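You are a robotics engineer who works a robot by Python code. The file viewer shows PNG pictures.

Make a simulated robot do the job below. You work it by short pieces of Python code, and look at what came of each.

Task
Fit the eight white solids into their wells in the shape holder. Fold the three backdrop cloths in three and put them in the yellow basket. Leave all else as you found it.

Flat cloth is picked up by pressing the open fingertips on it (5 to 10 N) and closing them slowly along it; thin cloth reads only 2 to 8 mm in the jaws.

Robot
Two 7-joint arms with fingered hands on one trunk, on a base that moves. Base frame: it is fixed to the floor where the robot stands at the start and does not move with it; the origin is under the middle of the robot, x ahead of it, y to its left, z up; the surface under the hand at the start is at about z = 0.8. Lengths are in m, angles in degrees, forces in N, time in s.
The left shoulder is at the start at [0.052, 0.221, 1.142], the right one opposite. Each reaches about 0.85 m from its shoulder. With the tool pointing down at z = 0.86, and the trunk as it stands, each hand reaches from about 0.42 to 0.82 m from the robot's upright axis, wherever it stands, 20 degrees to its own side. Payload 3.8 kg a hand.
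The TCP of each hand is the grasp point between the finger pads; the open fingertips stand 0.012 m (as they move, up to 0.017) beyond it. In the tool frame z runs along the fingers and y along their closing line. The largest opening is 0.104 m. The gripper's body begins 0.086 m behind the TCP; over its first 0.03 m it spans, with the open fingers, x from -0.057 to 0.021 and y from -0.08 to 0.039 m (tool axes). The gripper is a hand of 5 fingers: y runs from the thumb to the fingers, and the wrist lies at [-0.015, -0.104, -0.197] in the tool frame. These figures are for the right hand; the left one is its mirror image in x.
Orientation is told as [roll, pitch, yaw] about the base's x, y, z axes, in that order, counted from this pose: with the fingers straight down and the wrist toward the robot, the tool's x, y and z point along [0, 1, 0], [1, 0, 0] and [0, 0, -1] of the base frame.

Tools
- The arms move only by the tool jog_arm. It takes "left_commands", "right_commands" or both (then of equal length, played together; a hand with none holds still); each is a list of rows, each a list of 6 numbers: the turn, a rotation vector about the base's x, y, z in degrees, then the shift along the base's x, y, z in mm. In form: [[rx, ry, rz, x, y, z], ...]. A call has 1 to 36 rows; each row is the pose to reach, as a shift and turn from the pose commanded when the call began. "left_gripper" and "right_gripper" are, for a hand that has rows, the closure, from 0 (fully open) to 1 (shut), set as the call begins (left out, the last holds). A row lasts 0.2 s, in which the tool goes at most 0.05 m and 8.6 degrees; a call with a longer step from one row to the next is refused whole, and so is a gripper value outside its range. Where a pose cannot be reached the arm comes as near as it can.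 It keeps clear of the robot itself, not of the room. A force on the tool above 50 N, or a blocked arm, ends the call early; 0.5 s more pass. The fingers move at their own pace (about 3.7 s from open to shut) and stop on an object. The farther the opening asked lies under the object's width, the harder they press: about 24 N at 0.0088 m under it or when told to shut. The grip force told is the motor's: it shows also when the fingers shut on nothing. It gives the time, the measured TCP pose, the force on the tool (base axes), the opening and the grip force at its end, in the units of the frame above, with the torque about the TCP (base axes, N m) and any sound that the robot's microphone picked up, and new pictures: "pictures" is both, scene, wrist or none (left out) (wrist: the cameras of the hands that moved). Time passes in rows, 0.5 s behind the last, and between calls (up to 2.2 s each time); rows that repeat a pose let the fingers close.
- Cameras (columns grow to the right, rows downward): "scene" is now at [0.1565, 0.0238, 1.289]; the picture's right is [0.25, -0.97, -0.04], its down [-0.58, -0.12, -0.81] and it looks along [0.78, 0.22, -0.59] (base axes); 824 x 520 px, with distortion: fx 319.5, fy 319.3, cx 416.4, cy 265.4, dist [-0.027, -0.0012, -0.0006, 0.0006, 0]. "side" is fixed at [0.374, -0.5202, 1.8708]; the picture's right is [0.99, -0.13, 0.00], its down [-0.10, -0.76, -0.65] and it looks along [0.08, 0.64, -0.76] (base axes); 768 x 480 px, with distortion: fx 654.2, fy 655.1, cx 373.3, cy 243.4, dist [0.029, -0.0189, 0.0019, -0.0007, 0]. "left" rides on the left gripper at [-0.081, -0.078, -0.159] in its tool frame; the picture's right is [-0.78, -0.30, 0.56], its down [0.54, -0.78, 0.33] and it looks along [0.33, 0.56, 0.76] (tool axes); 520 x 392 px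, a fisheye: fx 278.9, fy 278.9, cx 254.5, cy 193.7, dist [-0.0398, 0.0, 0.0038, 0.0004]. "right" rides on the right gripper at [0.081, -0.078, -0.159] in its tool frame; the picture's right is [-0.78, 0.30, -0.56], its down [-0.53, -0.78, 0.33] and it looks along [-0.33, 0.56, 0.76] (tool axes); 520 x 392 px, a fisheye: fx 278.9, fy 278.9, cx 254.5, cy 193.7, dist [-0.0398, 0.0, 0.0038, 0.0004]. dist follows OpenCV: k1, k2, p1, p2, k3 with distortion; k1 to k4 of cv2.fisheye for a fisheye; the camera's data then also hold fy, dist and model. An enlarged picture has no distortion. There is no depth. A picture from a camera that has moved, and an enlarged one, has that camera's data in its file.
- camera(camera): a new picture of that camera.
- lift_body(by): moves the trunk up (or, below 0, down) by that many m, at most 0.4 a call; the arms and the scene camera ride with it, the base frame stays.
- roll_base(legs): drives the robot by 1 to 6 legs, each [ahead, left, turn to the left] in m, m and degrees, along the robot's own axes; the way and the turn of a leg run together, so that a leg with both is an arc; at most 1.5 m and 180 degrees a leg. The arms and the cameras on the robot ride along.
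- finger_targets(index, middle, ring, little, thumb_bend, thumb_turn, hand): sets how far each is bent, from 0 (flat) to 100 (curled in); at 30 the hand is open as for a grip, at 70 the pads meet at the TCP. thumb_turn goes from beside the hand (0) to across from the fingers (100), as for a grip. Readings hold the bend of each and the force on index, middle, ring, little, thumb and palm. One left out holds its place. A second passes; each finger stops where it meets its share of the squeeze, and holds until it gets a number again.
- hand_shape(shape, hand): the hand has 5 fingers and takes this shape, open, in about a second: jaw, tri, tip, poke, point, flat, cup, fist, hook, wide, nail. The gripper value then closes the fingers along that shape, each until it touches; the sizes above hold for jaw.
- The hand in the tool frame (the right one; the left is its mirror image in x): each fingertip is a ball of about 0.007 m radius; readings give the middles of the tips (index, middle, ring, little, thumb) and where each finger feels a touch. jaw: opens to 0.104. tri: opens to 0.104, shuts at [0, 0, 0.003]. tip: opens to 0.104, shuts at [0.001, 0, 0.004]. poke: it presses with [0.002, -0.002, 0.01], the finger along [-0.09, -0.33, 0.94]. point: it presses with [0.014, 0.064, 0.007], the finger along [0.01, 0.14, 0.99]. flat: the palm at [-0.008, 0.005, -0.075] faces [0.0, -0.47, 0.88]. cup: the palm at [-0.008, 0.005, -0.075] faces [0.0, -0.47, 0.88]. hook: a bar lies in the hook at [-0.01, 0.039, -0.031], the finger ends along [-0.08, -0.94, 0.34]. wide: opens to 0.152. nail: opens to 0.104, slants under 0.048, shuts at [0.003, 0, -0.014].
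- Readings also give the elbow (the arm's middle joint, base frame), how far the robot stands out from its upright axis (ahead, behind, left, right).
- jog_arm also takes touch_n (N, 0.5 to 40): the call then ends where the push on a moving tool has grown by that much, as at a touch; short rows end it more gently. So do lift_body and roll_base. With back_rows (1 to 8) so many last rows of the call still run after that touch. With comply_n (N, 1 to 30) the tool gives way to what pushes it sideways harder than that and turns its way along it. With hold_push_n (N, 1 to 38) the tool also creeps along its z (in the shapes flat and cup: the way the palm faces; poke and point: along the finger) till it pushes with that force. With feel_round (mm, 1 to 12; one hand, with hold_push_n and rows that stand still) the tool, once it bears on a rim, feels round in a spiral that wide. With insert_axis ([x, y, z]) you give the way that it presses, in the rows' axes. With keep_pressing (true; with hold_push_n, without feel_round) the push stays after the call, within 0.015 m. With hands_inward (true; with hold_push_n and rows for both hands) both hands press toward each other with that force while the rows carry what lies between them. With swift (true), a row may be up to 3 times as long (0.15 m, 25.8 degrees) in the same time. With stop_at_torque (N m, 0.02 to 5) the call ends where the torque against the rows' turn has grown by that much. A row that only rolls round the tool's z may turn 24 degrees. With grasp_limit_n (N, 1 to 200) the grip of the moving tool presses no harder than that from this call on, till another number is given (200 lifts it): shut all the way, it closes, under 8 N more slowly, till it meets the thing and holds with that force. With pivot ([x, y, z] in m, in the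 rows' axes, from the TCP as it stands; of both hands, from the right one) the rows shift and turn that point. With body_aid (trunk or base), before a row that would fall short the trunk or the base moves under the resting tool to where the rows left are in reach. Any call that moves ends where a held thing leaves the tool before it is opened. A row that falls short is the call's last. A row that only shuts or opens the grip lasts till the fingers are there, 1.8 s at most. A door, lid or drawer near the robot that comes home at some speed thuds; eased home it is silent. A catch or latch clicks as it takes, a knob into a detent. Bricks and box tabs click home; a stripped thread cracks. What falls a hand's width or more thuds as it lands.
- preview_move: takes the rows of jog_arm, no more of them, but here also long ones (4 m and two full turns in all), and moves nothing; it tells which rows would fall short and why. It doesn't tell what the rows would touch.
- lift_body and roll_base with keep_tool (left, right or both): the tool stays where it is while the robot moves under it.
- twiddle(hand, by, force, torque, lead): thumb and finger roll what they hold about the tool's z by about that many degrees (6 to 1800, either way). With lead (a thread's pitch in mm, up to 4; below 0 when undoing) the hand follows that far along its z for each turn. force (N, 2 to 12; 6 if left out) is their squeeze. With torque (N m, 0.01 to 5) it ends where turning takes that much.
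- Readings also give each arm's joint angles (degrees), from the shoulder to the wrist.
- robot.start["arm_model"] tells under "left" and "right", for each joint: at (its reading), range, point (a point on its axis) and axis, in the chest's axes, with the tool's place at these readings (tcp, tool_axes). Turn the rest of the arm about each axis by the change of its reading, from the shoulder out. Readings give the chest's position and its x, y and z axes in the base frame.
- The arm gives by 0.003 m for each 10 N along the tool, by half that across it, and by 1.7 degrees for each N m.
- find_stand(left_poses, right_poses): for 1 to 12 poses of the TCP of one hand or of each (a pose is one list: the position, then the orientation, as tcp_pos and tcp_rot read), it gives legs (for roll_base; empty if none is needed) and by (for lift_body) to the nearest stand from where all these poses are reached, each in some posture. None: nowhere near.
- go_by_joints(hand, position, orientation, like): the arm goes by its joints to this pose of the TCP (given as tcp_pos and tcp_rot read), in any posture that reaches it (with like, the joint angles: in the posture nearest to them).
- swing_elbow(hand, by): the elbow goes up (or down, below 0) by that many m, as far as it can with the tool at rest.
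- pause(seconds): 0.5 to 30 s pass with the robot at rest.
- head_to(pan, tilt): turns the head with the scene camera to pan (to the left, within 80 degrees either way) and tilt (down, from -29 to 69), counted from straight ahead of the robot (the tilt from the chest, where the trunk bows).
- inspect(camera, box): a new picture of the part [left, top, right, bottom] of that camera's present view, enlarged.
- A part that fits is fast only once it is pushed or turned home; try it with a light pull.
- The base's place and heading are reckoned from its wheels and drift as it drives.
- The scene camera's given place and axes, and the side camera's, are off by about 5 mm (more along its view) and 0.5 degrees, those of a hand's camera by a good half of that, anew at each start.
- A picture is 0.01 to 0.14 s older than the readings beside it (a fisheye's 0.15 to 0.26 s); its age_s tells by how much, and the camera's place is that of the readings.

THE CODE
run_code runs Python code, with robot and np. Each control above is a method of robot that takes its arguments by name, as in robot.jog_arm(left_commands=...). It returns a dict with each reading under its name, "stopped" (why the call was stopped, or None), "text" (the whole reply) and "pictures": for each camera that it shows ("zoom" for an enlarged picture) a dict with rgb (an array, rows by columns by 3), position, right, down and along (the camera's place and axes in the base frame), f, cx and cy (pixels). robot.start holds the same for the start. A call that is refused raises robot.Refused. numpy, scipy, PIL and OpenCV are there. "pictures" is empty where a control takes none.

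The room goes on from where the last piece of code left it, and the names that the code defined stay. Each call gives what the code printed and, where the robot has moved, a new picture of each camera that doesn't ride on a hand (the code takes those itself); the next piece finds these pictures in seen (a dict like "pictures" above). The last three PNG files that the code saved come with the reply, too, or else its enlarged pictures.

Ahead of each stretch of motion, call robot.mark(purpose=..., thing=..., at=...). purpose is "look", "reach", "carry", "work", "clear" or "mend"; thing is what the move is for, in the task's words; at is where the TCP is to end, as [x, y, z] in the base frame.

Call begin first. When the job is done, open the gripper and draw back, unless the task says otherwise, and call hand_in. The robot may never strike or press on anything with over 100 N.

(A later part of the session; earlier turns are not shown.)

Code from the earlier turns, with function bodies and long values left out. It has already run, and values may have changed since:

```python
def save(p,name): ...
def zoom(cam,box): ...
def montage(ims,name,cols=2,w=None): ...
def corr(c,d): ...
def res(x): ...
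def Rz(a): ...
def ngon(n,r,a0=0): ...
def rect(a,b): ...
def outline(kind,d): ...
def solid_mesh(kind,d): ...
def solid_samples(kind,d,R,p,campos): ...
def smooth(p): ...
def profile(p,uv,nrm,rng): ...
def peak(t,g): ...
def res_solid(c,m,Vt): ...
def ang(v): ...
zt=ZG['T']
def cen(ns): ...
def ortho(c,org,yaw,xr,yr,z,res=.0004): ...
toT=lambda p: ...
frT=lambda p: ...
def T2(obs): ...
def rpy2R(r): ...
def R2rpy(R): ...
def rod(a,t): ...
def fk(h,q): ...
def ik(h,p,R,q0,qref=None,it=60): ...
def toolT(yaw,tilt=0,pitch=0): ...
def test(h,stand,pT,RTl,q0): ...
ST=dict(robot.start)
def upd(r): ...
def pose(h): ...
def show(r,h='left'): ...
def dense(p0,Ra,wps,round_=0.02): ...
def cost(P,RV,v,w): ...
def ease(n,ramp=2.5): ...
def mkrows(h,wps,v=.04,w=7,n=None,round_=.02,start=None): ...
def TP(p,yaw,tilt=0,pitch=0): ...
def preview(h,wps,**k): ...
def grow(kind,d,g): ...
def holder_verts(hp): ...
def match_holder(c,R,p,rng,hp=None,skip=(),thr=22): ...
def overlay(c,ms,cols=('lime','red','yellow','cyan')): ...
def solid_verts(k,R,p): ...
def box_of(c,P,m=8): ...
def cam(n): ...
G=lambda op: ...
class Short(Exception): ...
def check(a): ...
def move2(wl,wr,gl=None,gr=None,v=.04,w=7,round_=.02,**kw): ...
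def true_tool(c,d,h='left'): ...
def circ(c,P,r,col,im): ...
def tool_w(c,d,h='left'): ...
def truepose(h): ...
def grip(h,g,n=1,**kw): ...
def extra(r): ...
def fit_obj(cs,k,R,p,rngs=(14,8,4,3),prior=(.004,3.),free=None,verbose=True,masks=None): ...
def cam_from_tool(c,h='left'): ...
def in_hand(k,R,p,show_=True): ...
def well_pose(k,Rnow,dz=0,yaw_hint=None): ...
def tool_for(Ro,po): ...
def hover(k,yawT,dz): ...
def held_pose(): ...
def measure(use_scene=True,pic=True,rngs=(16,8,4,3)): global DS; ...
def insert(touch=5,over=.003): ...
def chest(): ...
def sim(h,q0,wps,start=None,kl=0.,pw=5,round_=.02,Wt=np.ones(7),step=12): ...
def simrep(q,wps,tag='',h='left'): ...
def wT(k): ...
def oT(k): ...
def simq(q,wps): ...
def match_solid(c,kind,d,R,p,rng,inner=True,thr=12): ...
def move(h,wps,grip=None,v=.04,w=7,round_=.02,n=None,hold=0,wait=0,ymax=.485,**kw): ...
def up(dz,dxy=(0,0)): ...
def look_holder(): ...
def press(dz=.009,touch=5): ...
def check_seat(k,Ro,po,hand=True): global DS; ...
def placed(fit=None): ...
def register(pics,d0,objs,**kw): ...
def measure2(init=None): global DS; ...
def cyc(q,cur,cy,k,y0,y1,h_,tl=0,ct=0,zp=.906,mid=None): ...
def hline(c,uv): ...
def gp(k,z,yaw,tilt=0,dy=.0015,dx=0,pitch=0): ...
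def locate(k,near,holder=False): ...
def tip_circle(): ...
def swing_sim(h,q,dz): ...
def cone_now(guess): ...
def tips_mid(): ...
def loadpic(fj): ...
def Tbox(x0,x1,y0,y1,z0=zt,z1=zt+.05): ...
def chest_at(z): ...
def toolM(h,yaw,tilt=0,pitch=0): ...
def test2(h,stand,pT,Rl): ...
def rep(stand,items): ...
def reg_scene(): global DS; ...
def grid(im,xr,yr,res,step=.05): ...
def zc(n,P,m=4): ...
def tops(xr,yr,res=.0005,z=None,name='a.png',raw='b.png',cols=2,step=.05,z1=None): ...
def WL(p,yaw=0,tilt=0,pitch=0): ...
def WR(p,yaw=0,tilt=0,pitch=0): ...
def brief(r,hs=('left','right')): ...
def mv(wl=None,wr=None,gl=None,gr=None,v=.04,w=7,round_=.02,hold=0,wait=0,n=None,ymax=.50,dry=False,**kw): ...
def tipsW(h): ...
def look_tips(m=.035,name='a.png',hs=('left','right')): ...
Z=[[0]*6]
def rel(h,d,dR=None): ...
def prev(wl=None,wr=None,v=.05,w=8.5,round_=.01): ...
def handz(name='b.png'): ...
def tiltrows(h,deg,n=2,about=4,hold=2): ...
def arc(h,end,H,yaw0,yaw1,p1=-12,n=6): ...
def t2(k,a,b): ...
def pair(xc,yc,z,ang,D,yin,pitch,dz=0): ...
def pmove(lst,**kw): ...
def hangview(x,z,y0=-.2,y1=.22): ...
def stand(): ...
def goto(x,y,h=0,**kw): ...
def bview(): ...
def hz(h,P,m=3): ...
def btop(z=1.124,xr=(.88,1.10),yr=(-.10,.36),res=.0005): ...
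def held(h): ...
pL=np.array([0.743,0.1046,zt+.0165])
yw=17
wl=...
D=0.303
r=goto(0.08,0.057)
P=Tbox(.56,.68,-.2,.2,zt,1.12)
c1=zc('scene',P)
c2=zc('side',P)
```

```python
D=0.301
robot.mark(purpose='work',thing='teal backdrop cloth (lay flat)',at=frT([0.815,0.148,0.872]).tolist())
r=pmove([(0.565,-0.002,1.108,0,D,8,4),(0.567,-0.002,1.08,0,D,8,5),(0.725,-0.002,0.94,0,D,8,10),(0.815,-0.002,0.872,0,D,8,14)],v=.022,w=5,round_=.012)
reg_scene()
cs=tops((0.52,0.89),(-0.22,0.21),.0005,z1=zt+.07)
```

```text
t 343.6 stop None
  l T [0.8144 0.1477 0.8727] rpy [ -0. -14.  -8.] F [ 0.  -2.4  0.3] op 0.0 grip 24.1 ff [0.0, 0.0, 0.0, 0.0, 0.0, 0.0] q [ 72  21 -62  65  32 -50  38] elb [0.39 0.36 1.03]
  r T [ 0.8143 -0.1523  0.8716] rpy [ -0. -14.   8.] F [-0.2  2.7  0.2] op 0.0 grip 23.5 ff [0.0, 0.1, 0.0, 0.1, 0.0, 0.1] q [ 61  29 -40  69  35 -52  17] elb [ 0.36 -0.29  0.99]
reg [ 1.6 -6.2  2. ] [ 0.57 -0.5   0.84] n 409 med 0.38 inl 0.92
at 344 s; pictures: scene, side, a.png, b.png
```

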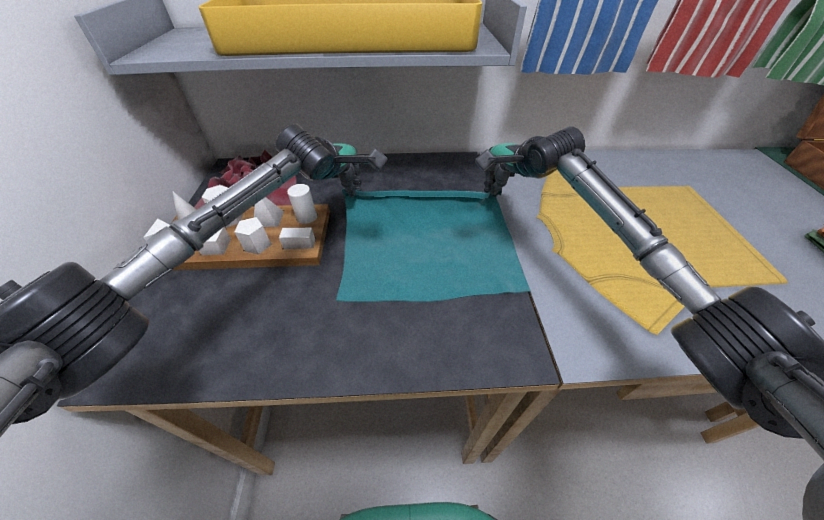

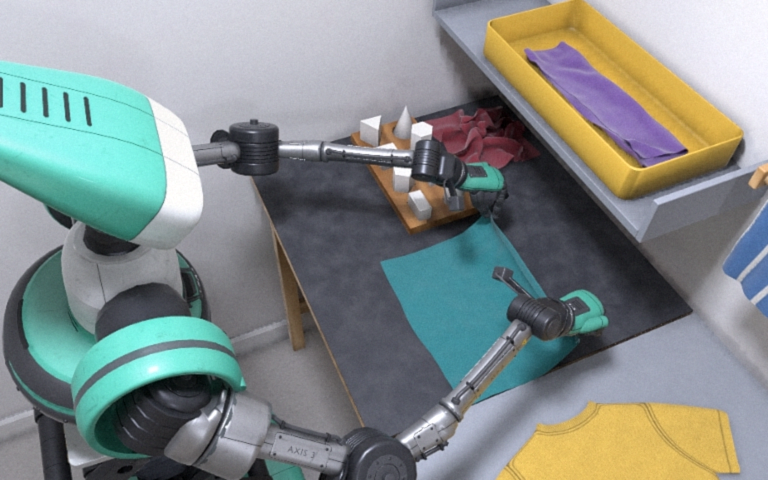

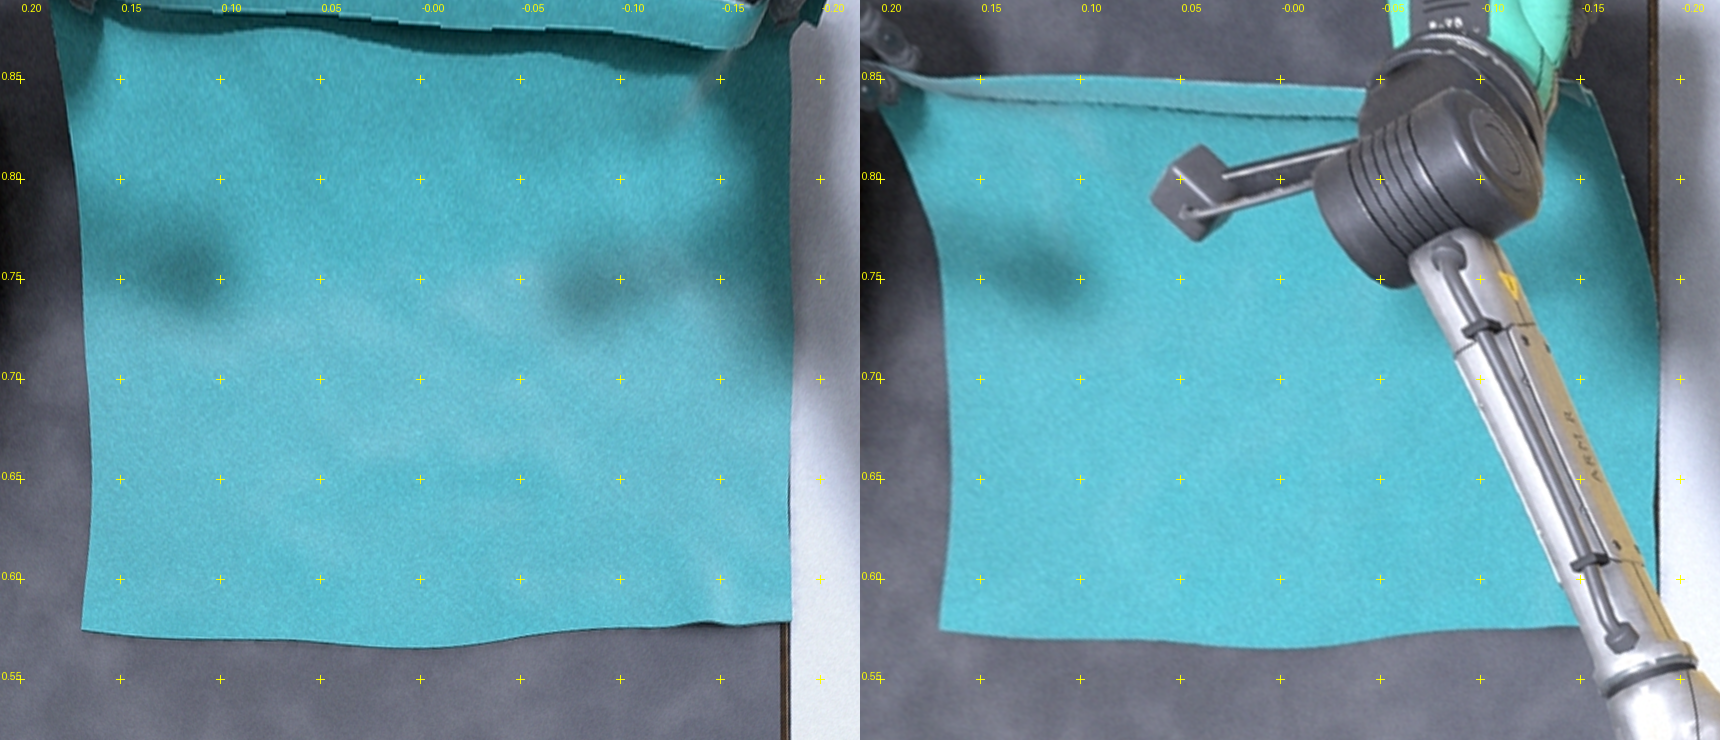

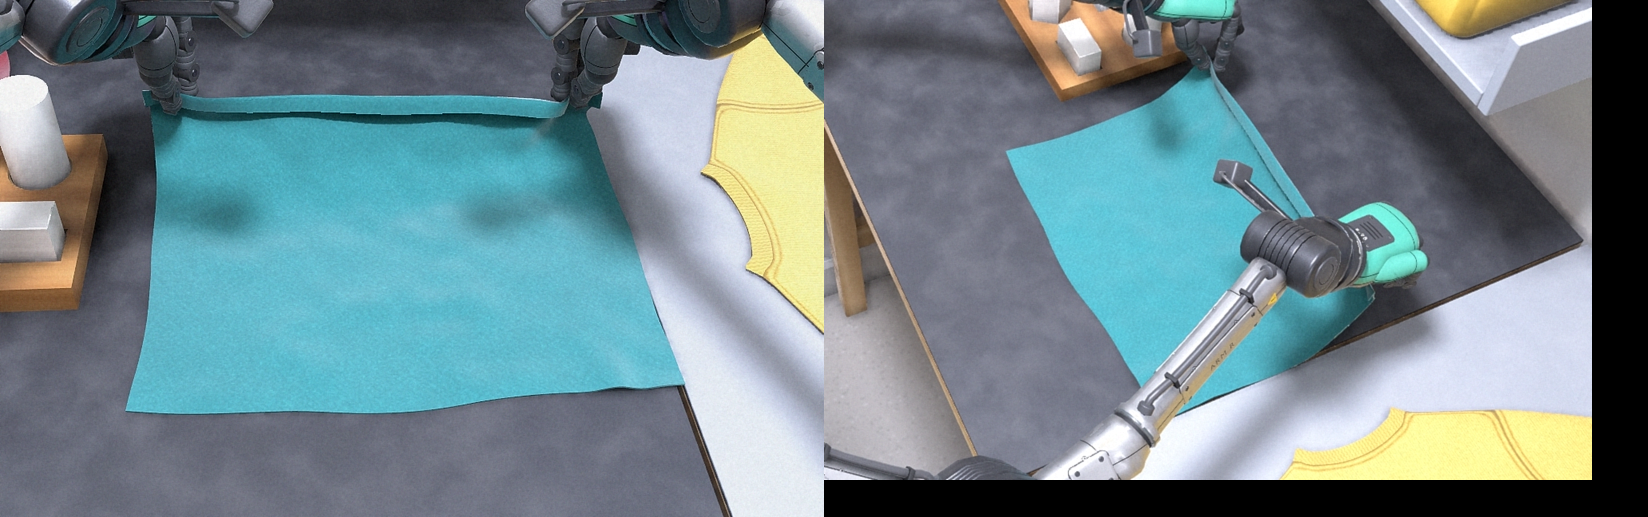

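```python
D=0.2995
robot.mark(purpose='work',thing='teal backdrop cloth (fold far third)',at=frT([0.692,0.147,0.824]).tolist())
r=pmove([(0.775,-0.004,0.882,0,D,7,12),(0.727,-0.005,0.868,0,D,6,10),(0.692,-0.006,0.825,0,D,5,8)],v=.016,w=4,round_=.008)
cs=tops((0.52,0.83),(-0.22,0.21),.0005,z=zt+.003,z1=zt+.04)
```

```text
t 346.7 stop None
  l T [0.6912 0.1438 0.8252] rpy [ 0. -8. -5.] F [-0.  -1.6  0.5] op 0.0 grip 24.2 ff [0.0, 0.0, 0.0, 0.0, 0.0, 0.0] q [ 60  33 -64  95  24 -65  54] elb [0.34 0.41 0.99]
  r T [ 0.6917 -0.156   0.8256] rpy [-0. -9.  5.] F [-0.4  1.6  0.2] op 0.0 grip 23.6 ff [0.0, 0.0, 0.0, 0.0, 0.1, 0.0] q [ 43  43 -39  99  29 -61  34] elb [ 0.28 -0.35  0.97]
at 347 s; pictures: scene, side, a.png, b.png
```

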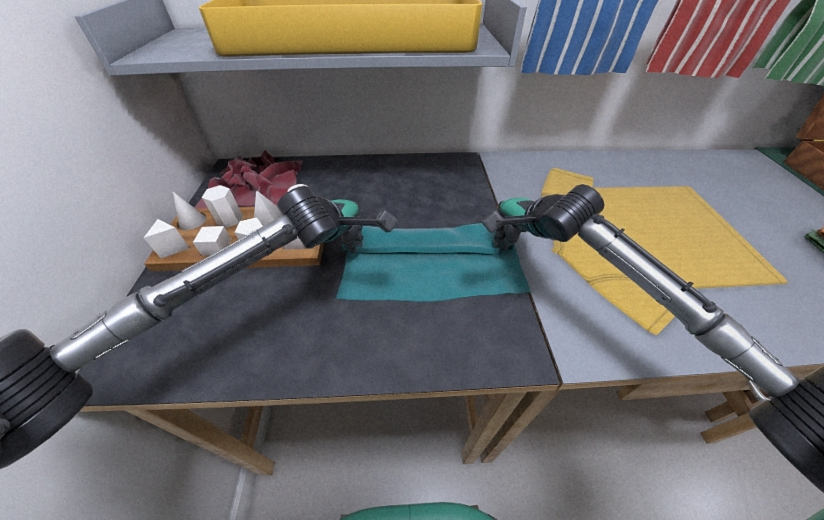

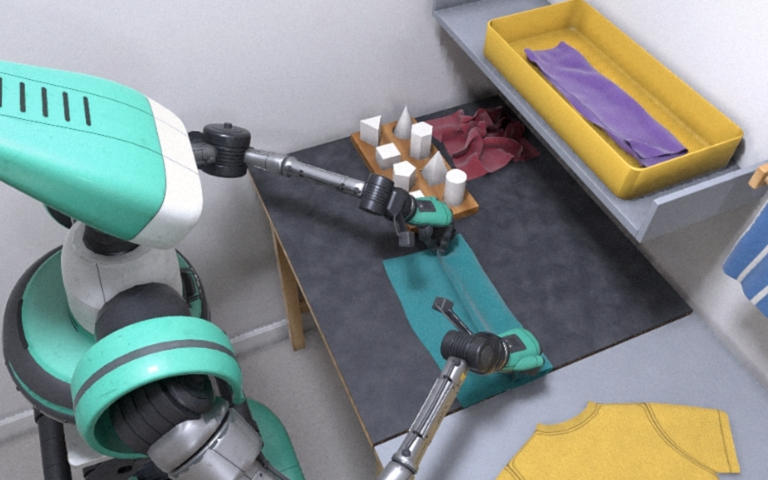

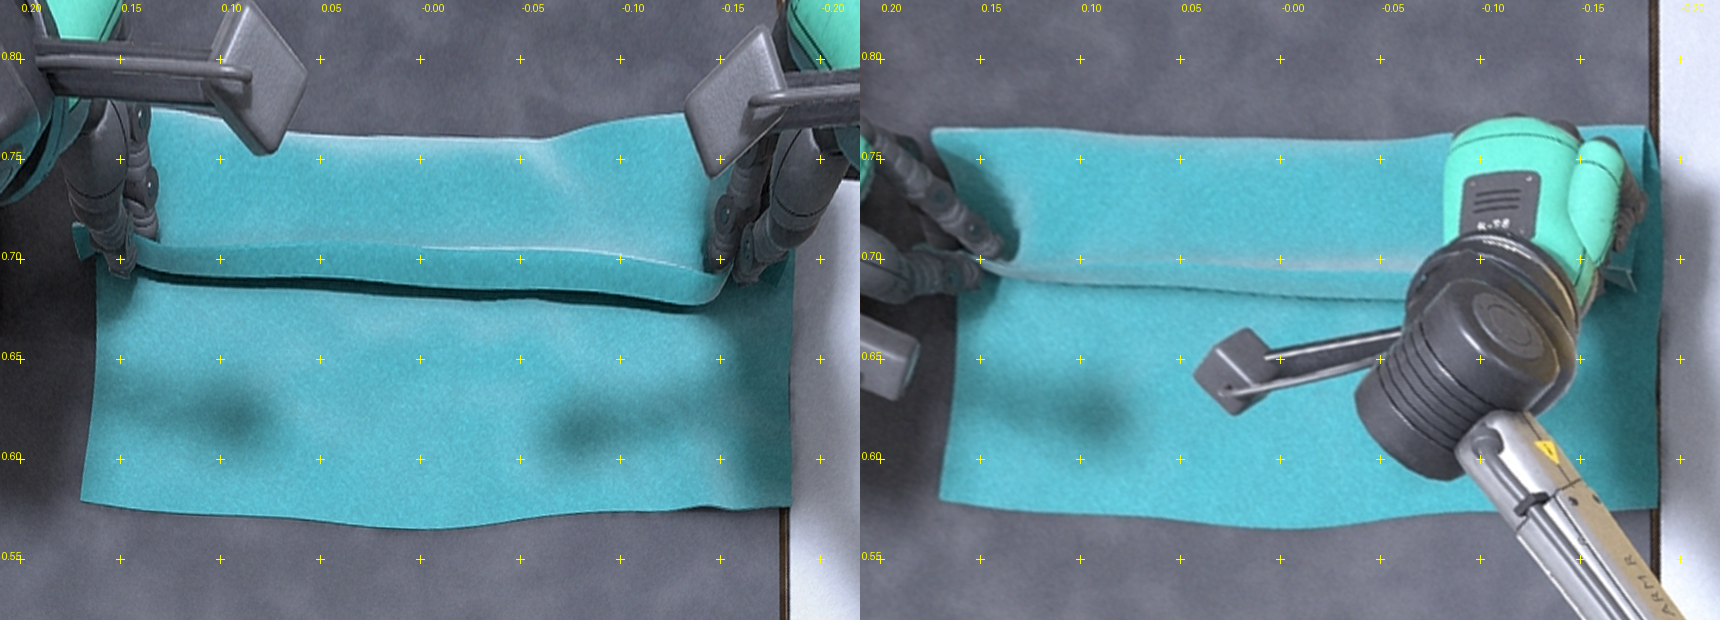

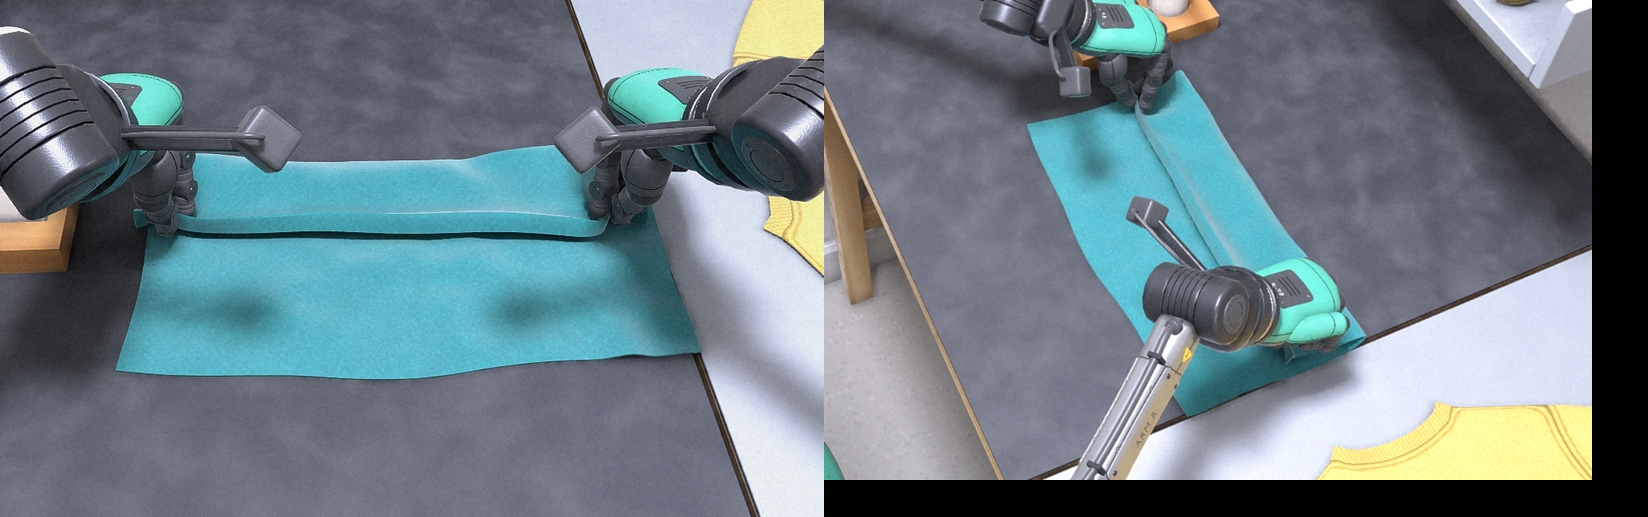

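```python
robot.mark(purpose='clear',thing='teal backdrop cloth',at=frT([0.67,0.135,0.85]).tolist())
r=mv([rel('left',[0,0,.022]),WL((0.672,0.136,0.853),-3,0,1)],[rel('right',[0,0,.022]),WR((0.672,-0.154,0.853),-3,0,1)],gl=G(.037),gr=G(.037),wait=6,v=.014,round_=.005)
cs=tops((0.52,0.83),(-0.22,0.21),.0005,z=zt+.003,z1=zt+.04); handz('c.png')
```

```text
t 350.4 stop None
  l T [0.6729 0.1371 0.8528] rpy [-0. -1. -3.] F [0.2 0.  0.2] op 0.0368 grip 0.0 ff [0.1, 0.0, 0.0, 0.0, 0.0, 0.0] q [ 64  31 -62  96  32 -76  52] elb [0.36 0.4  1.  ]
  r T [ 0.6727 -0.154   0.8535] rpy [ 0. -1.  3.] F [-0.3  0.1  0. ] op 0.0386 grip 0.1 ff [0.0, 0.0, 0.0, 0.0, 0.0, 0.1] q [ 47  42 -38 101  35 -74  34] elb [ 0.3  -0.35  0.98]
at 350 s; pictures: scene, side, a.png, b.png, c.png
```

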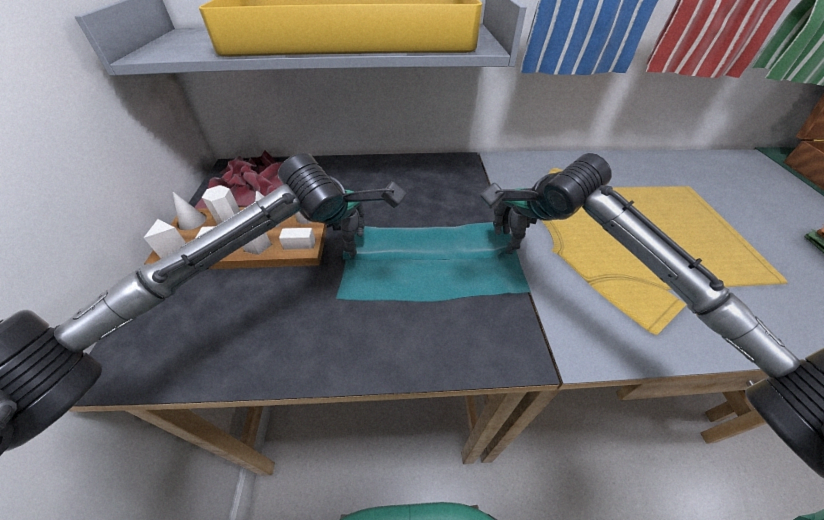

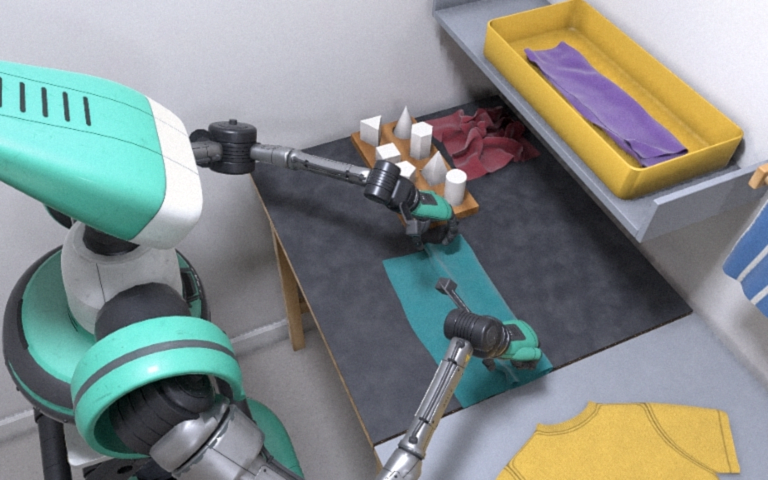

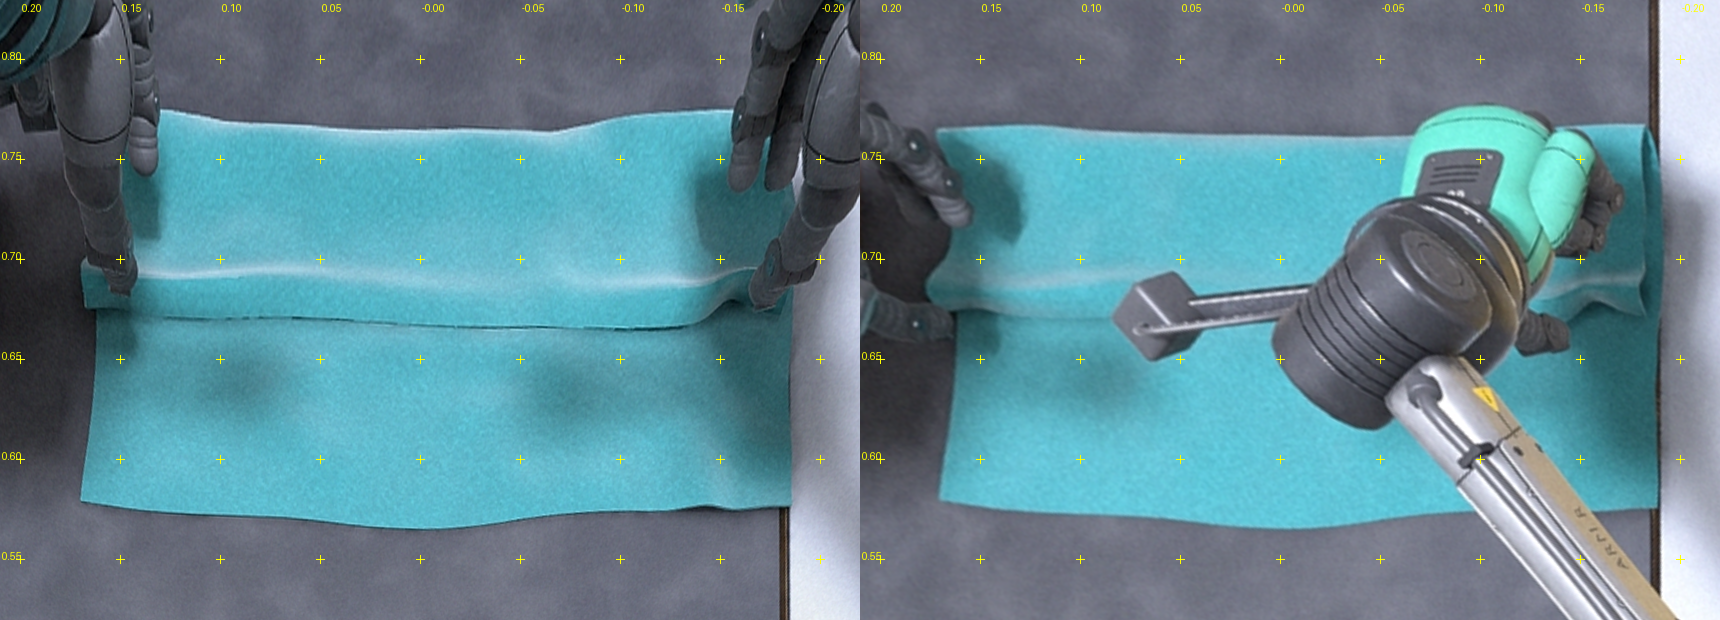

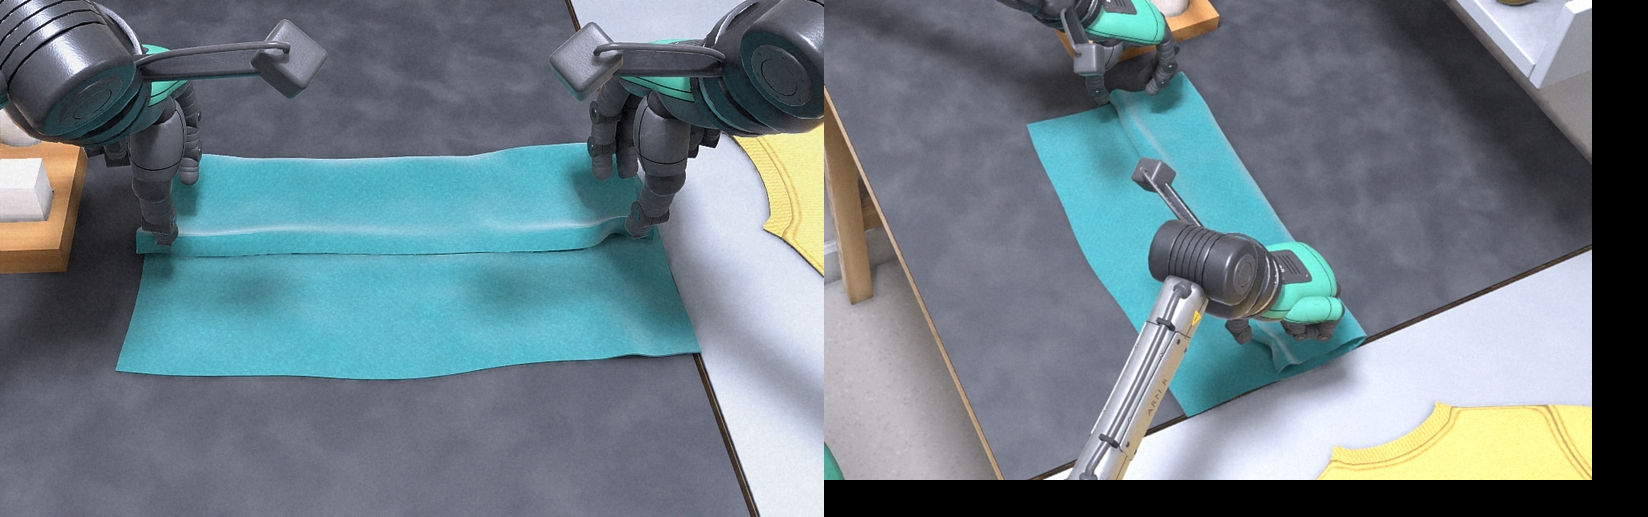

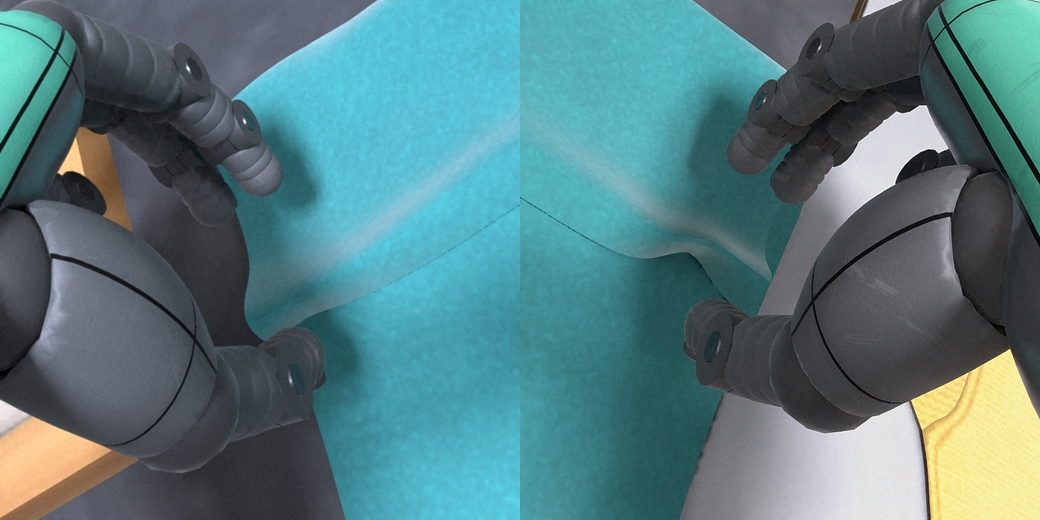

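```python
robot.mark(purpose='reach',thing='teal backdrop cloth (second fold line)',at=frT([0.671,0.131,0.815]).tolist())
r=mv([WL((0.672,0.132,zt+.034),-2,0,0),WL((0.672,0.131,zt+.0155),-2,0,0)],[WR((0.672,-0.150,zt+.034),-2,0,.5),WR((0.672,-0.149,zt+.0175),-2,0,.5)],v=.014,round_=.004)
r=upd(robot.jog_arm(left_commands=Z*4,right_commands=Z*4,hold_push_n=7.5)); brief(r)
assert min(ST['left_ft_force'][2],ST['right_ft_force'][2])>4.5
r=upd(robot.jog_arm(left_commands=Z*7,right_commands=Z*7,left_gripper=1.,right_gripper=1.,hold_push_n=7)); brief(r)
look_tips(m=.05); handz(); print(ST['left_fingertips'],ST['right_fingertips'],held('left'),held('right'))
```

```text
t 351.8 stop None
  l T [0.672  0.1304 0.8165] rpy [ 0. -0. -2.] F [-0.5  0.3  0.3] op 0.0368 grip 0.0 ff [0.0, 0.1, 0.0, 0.0, 0.0, 0.0] q [ 62  29 -64  93  29 -73  54] elb [0.35 0.4  0.99]
  r T [ 0.6711 -0.149   0.8182] rpy [ 0. -0.  2.] F [-0.6 -0.2 -0.1] op 0.0386 grip 0.0 ff [0.0, 0.0, 0.0, 0.2, 0.0, 0.1] q [ 44  41 -40  99  32 -71  36] elb [ 0.29 -0.34  0.96]
t 353.1 stop None
  l T [0.6719 0.1299 0.813 ] rpy [-0. -1. -2.] F [-0.2  0.4  7.8] op 0.0375 grip 0.0 ff [0.0, 0.0, 0.1, 0.0, 0.1, 0.0] q [ 62  29 -64  92  28 -72  54] elb [0.35 0.4  0.99]
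  r T [ 0.6716 -0.1483  0.816 ] rpy [ 0. -1.  2.] F [0.4 0.1 7.4] op 0.0361 grip 0.1 ff [0.1, 0.0, 0.0, 0.0, 0.0, 0.0] q [ 44  41 -40  98  31 -70  36] elb [ 0.29 -0.34  0.96]
t 356.9 stop None
  l T [0.6714 0.1299 0.8137] rpy [-0. -0. -2.] F [-1.7 -0.5  6.8] op 0.0 grip 23.5 ff [0.0, 0.1, 0.1, 0.1, 0.1, 0.0] q [ 62  29 -64  92  29 -73  54] elb [0.35 0.4  0.99]
  r T [ 0.6711 -0.1485  0.8171] rpy [-0. -1.  2.] F [-0.1  0.4  6.8] op 0.0 grip 24.3 ff [0.1, 0.0, 0.0, 0.1, 0.0, 0.1] q [ 44  40 -40  99  31 -71  36] elb [ 0.29 -0.34  0.96]
[[-0.0099, 0.0023, 0.0043], [0.0102, 0.0036, 0.0028], [0.0249, -0.0048, -0.0654], [0.037, -0.0069, -0.0704], [0.0003, -0.0093, 0.0037]] [[0.009, 0.0023, 0.0046], [-0.0078, 0.0039, 0.0042], [-0.0264, -0.0049, -0.0666], [-0.0373, -0.0062, -0.0708], [-0.0003, -0.0104, 0.0038]] True True
at 357 s; pictures: scene, side, a.png, b.png
```

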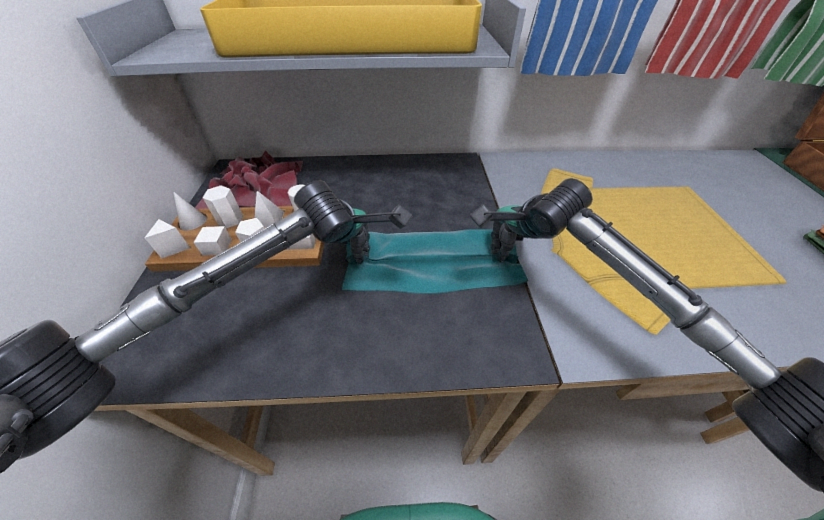

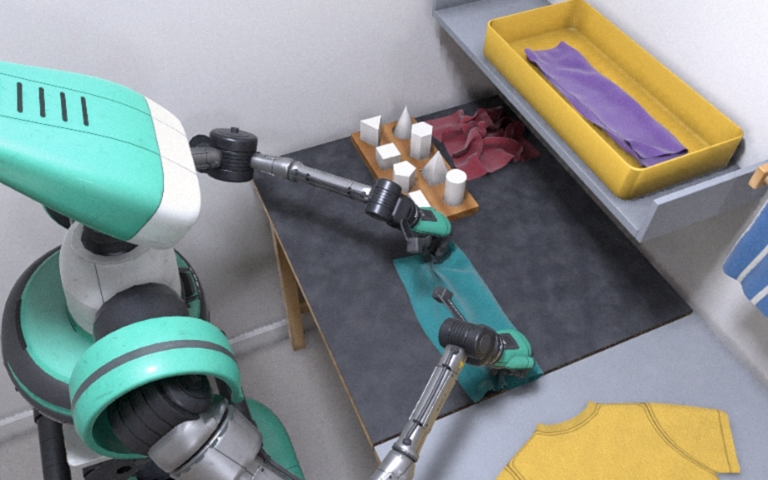

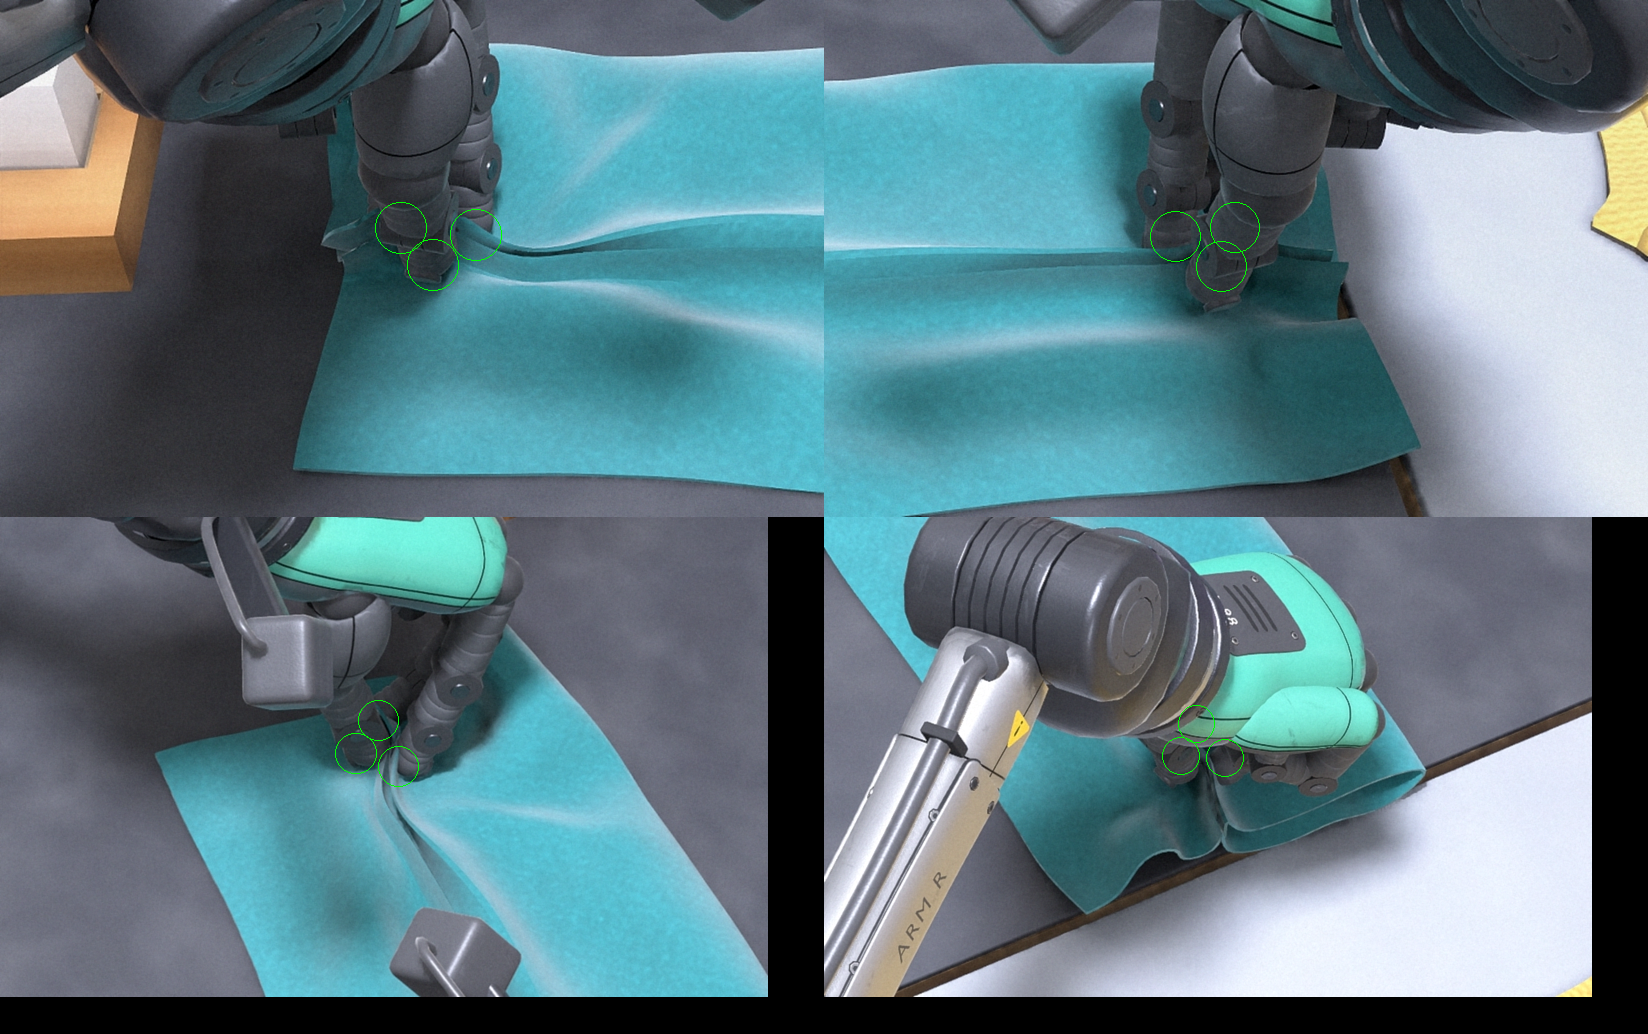

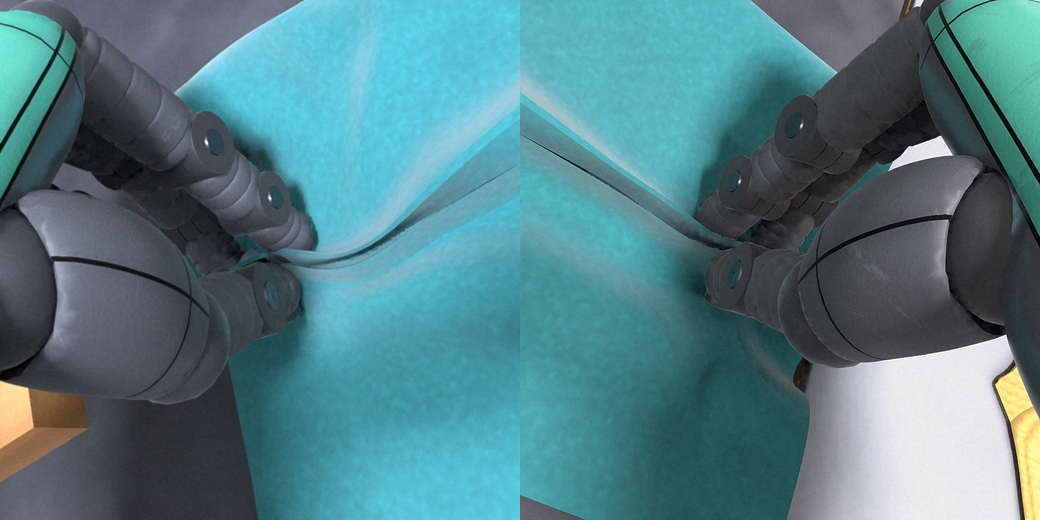

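```python
D=0.2795
robot.mark(purpose='carry',thing='folded teal backdrop cloth',at=frT([0.80,0.265,1.312]).tolist())
r=pmove([(0.672,-0.009,0.915,0,D,3,2),(0.678,0.02,1.06,0,D,6,20),(0.68,0.084,1.312,0,D,6,38)],v=.03,w=5,round_=.02)
c=zc('side',Tbox(.62,.74,-.10,.27,1.19,1.32)); save(c,'a.png'); montage([cam('left')['rgb'],cam('right')['rgb']],'b.png')
```

```text
t 361.3 stop None
  l T [0.6807 0.2243 1.3075] rpy [  0. -38.  -6.] F [ 0.6 -1.1  0.6] op 0.0 grip 24.5 ff [0.0, 0.0, 0.1, 0.1, 0.1, 0.1] q [ 96  38 -39 102  42 -83  36] elb [0.37 0.44 1.15]
  r T [ 0.6808 -0.0563  1.3078] rpy [ -0. -38.   6.] F [0.  0.4 0.3] op 0.0 grip 24.5 ff [0.0, 0.0, 0.0, 0.1, 0.0, 0.1] q [ 92  25 -34 102  30 -91  34] elb [ 0.41 -0.27  1.14]
at 362 s; pictures: scene, side, a.png, b.png
```

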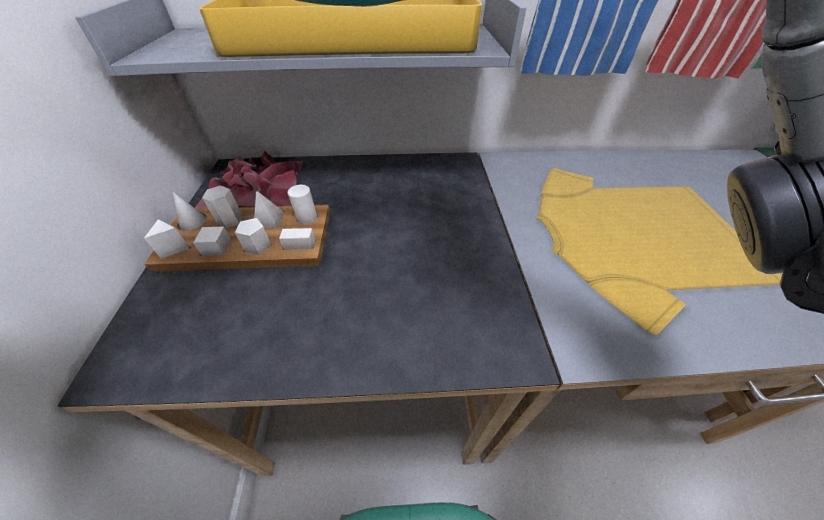

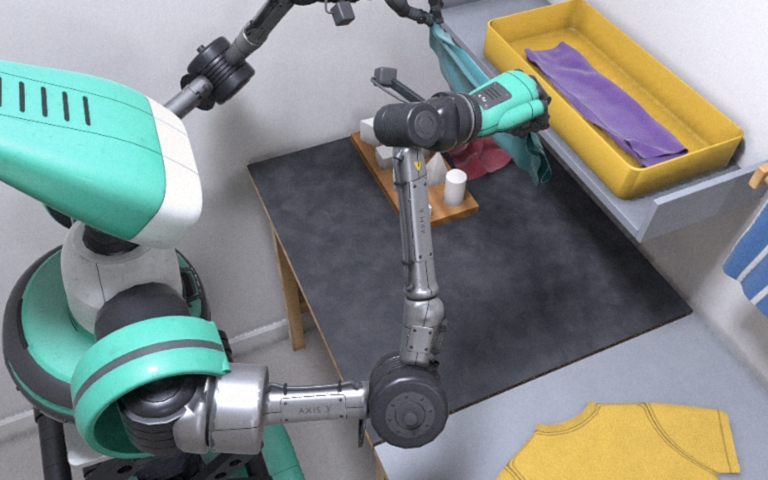

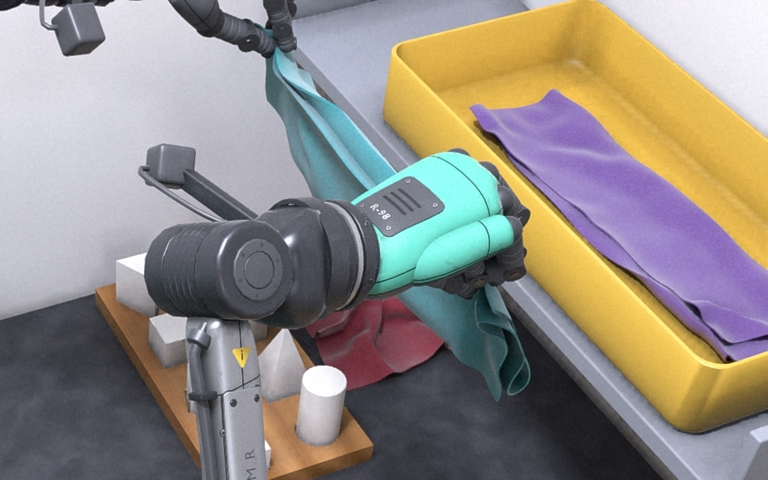

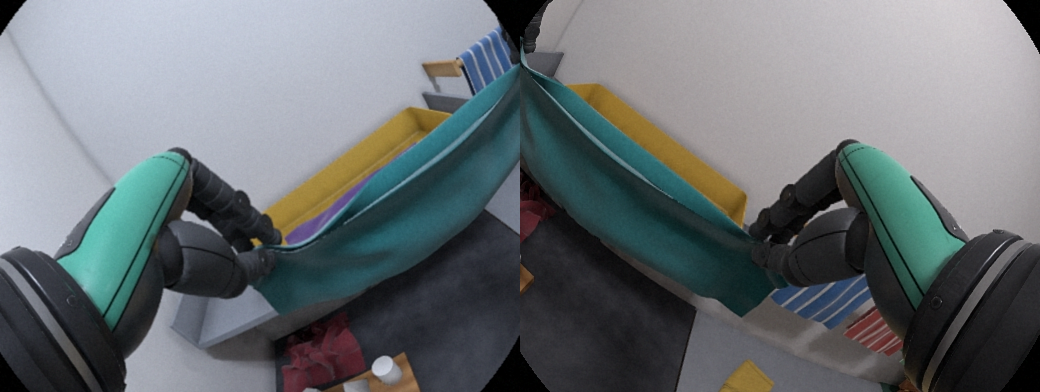

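```python
r=goto(0.207,0.098)
robot.mark(purpose='carry',thing='folded teal backdrop cloth into the yellow basket',at=frT([0.98,0.27,1.16]).tolist())
D=0.281
r=pmove([(0.93,0.130,1.318,0,D,6,43),(1.056,0.130,1.25,0,D,6,50)],v=.025,w=4)
bview();
```

```text
t 363.6 stop None
  l T [0.8073 0.2697 1.3064] rpy [  0. -38.  -6.] F [ 0.6 -1.1  0.7] op 0.0 grip 24.2 ff [0.0, 0.0, 0.1, 0.1, 0.1, 0.0] q [ 96  38 -39 102  42 -83  36] elb [0.5  0.49 1.15]
  r T [ 0.8083 -0.011   1.3071] rpy [ -0. -38.   7.] F [-0.   0.3  0.5] op 0.0 grip 24.0 ff [0.0, 0.0, 0.1, 0.0, 0.0, 0.0] q [ 92  25 -34 102  30 -91  34] elb [ 0.53 -0.23  1.13]
stand [0.2034 0.0999 0.6   ]
t 366.9 stop None
  l T [1.0543 0.2698 1.2505] rpy [  0. -50.  -6.] F [ 0.7 -1.6  1. ] op 0.0 grip 23.9 ff [0.0, 0.0, 0.0, 0.0, 0.0, 0.1] q [100  13 -46  39  34 -31  17] elb [0.55 0.37 1.17]
  r T [ 1.0544 -0.0102  1.2504] rpy [  0. -50.   6.] F [0.  0.7 0.4] op 0.0 grip 24.1 ff [0.1, 0.1, 0.1, 0.0, 0.1, 0.1] q [ 97   6 -38  40  19 -35  23] elb [ 0.55 -0.14  1.16]
at 367 s; pictures: scene, side, a.png, b.png
```

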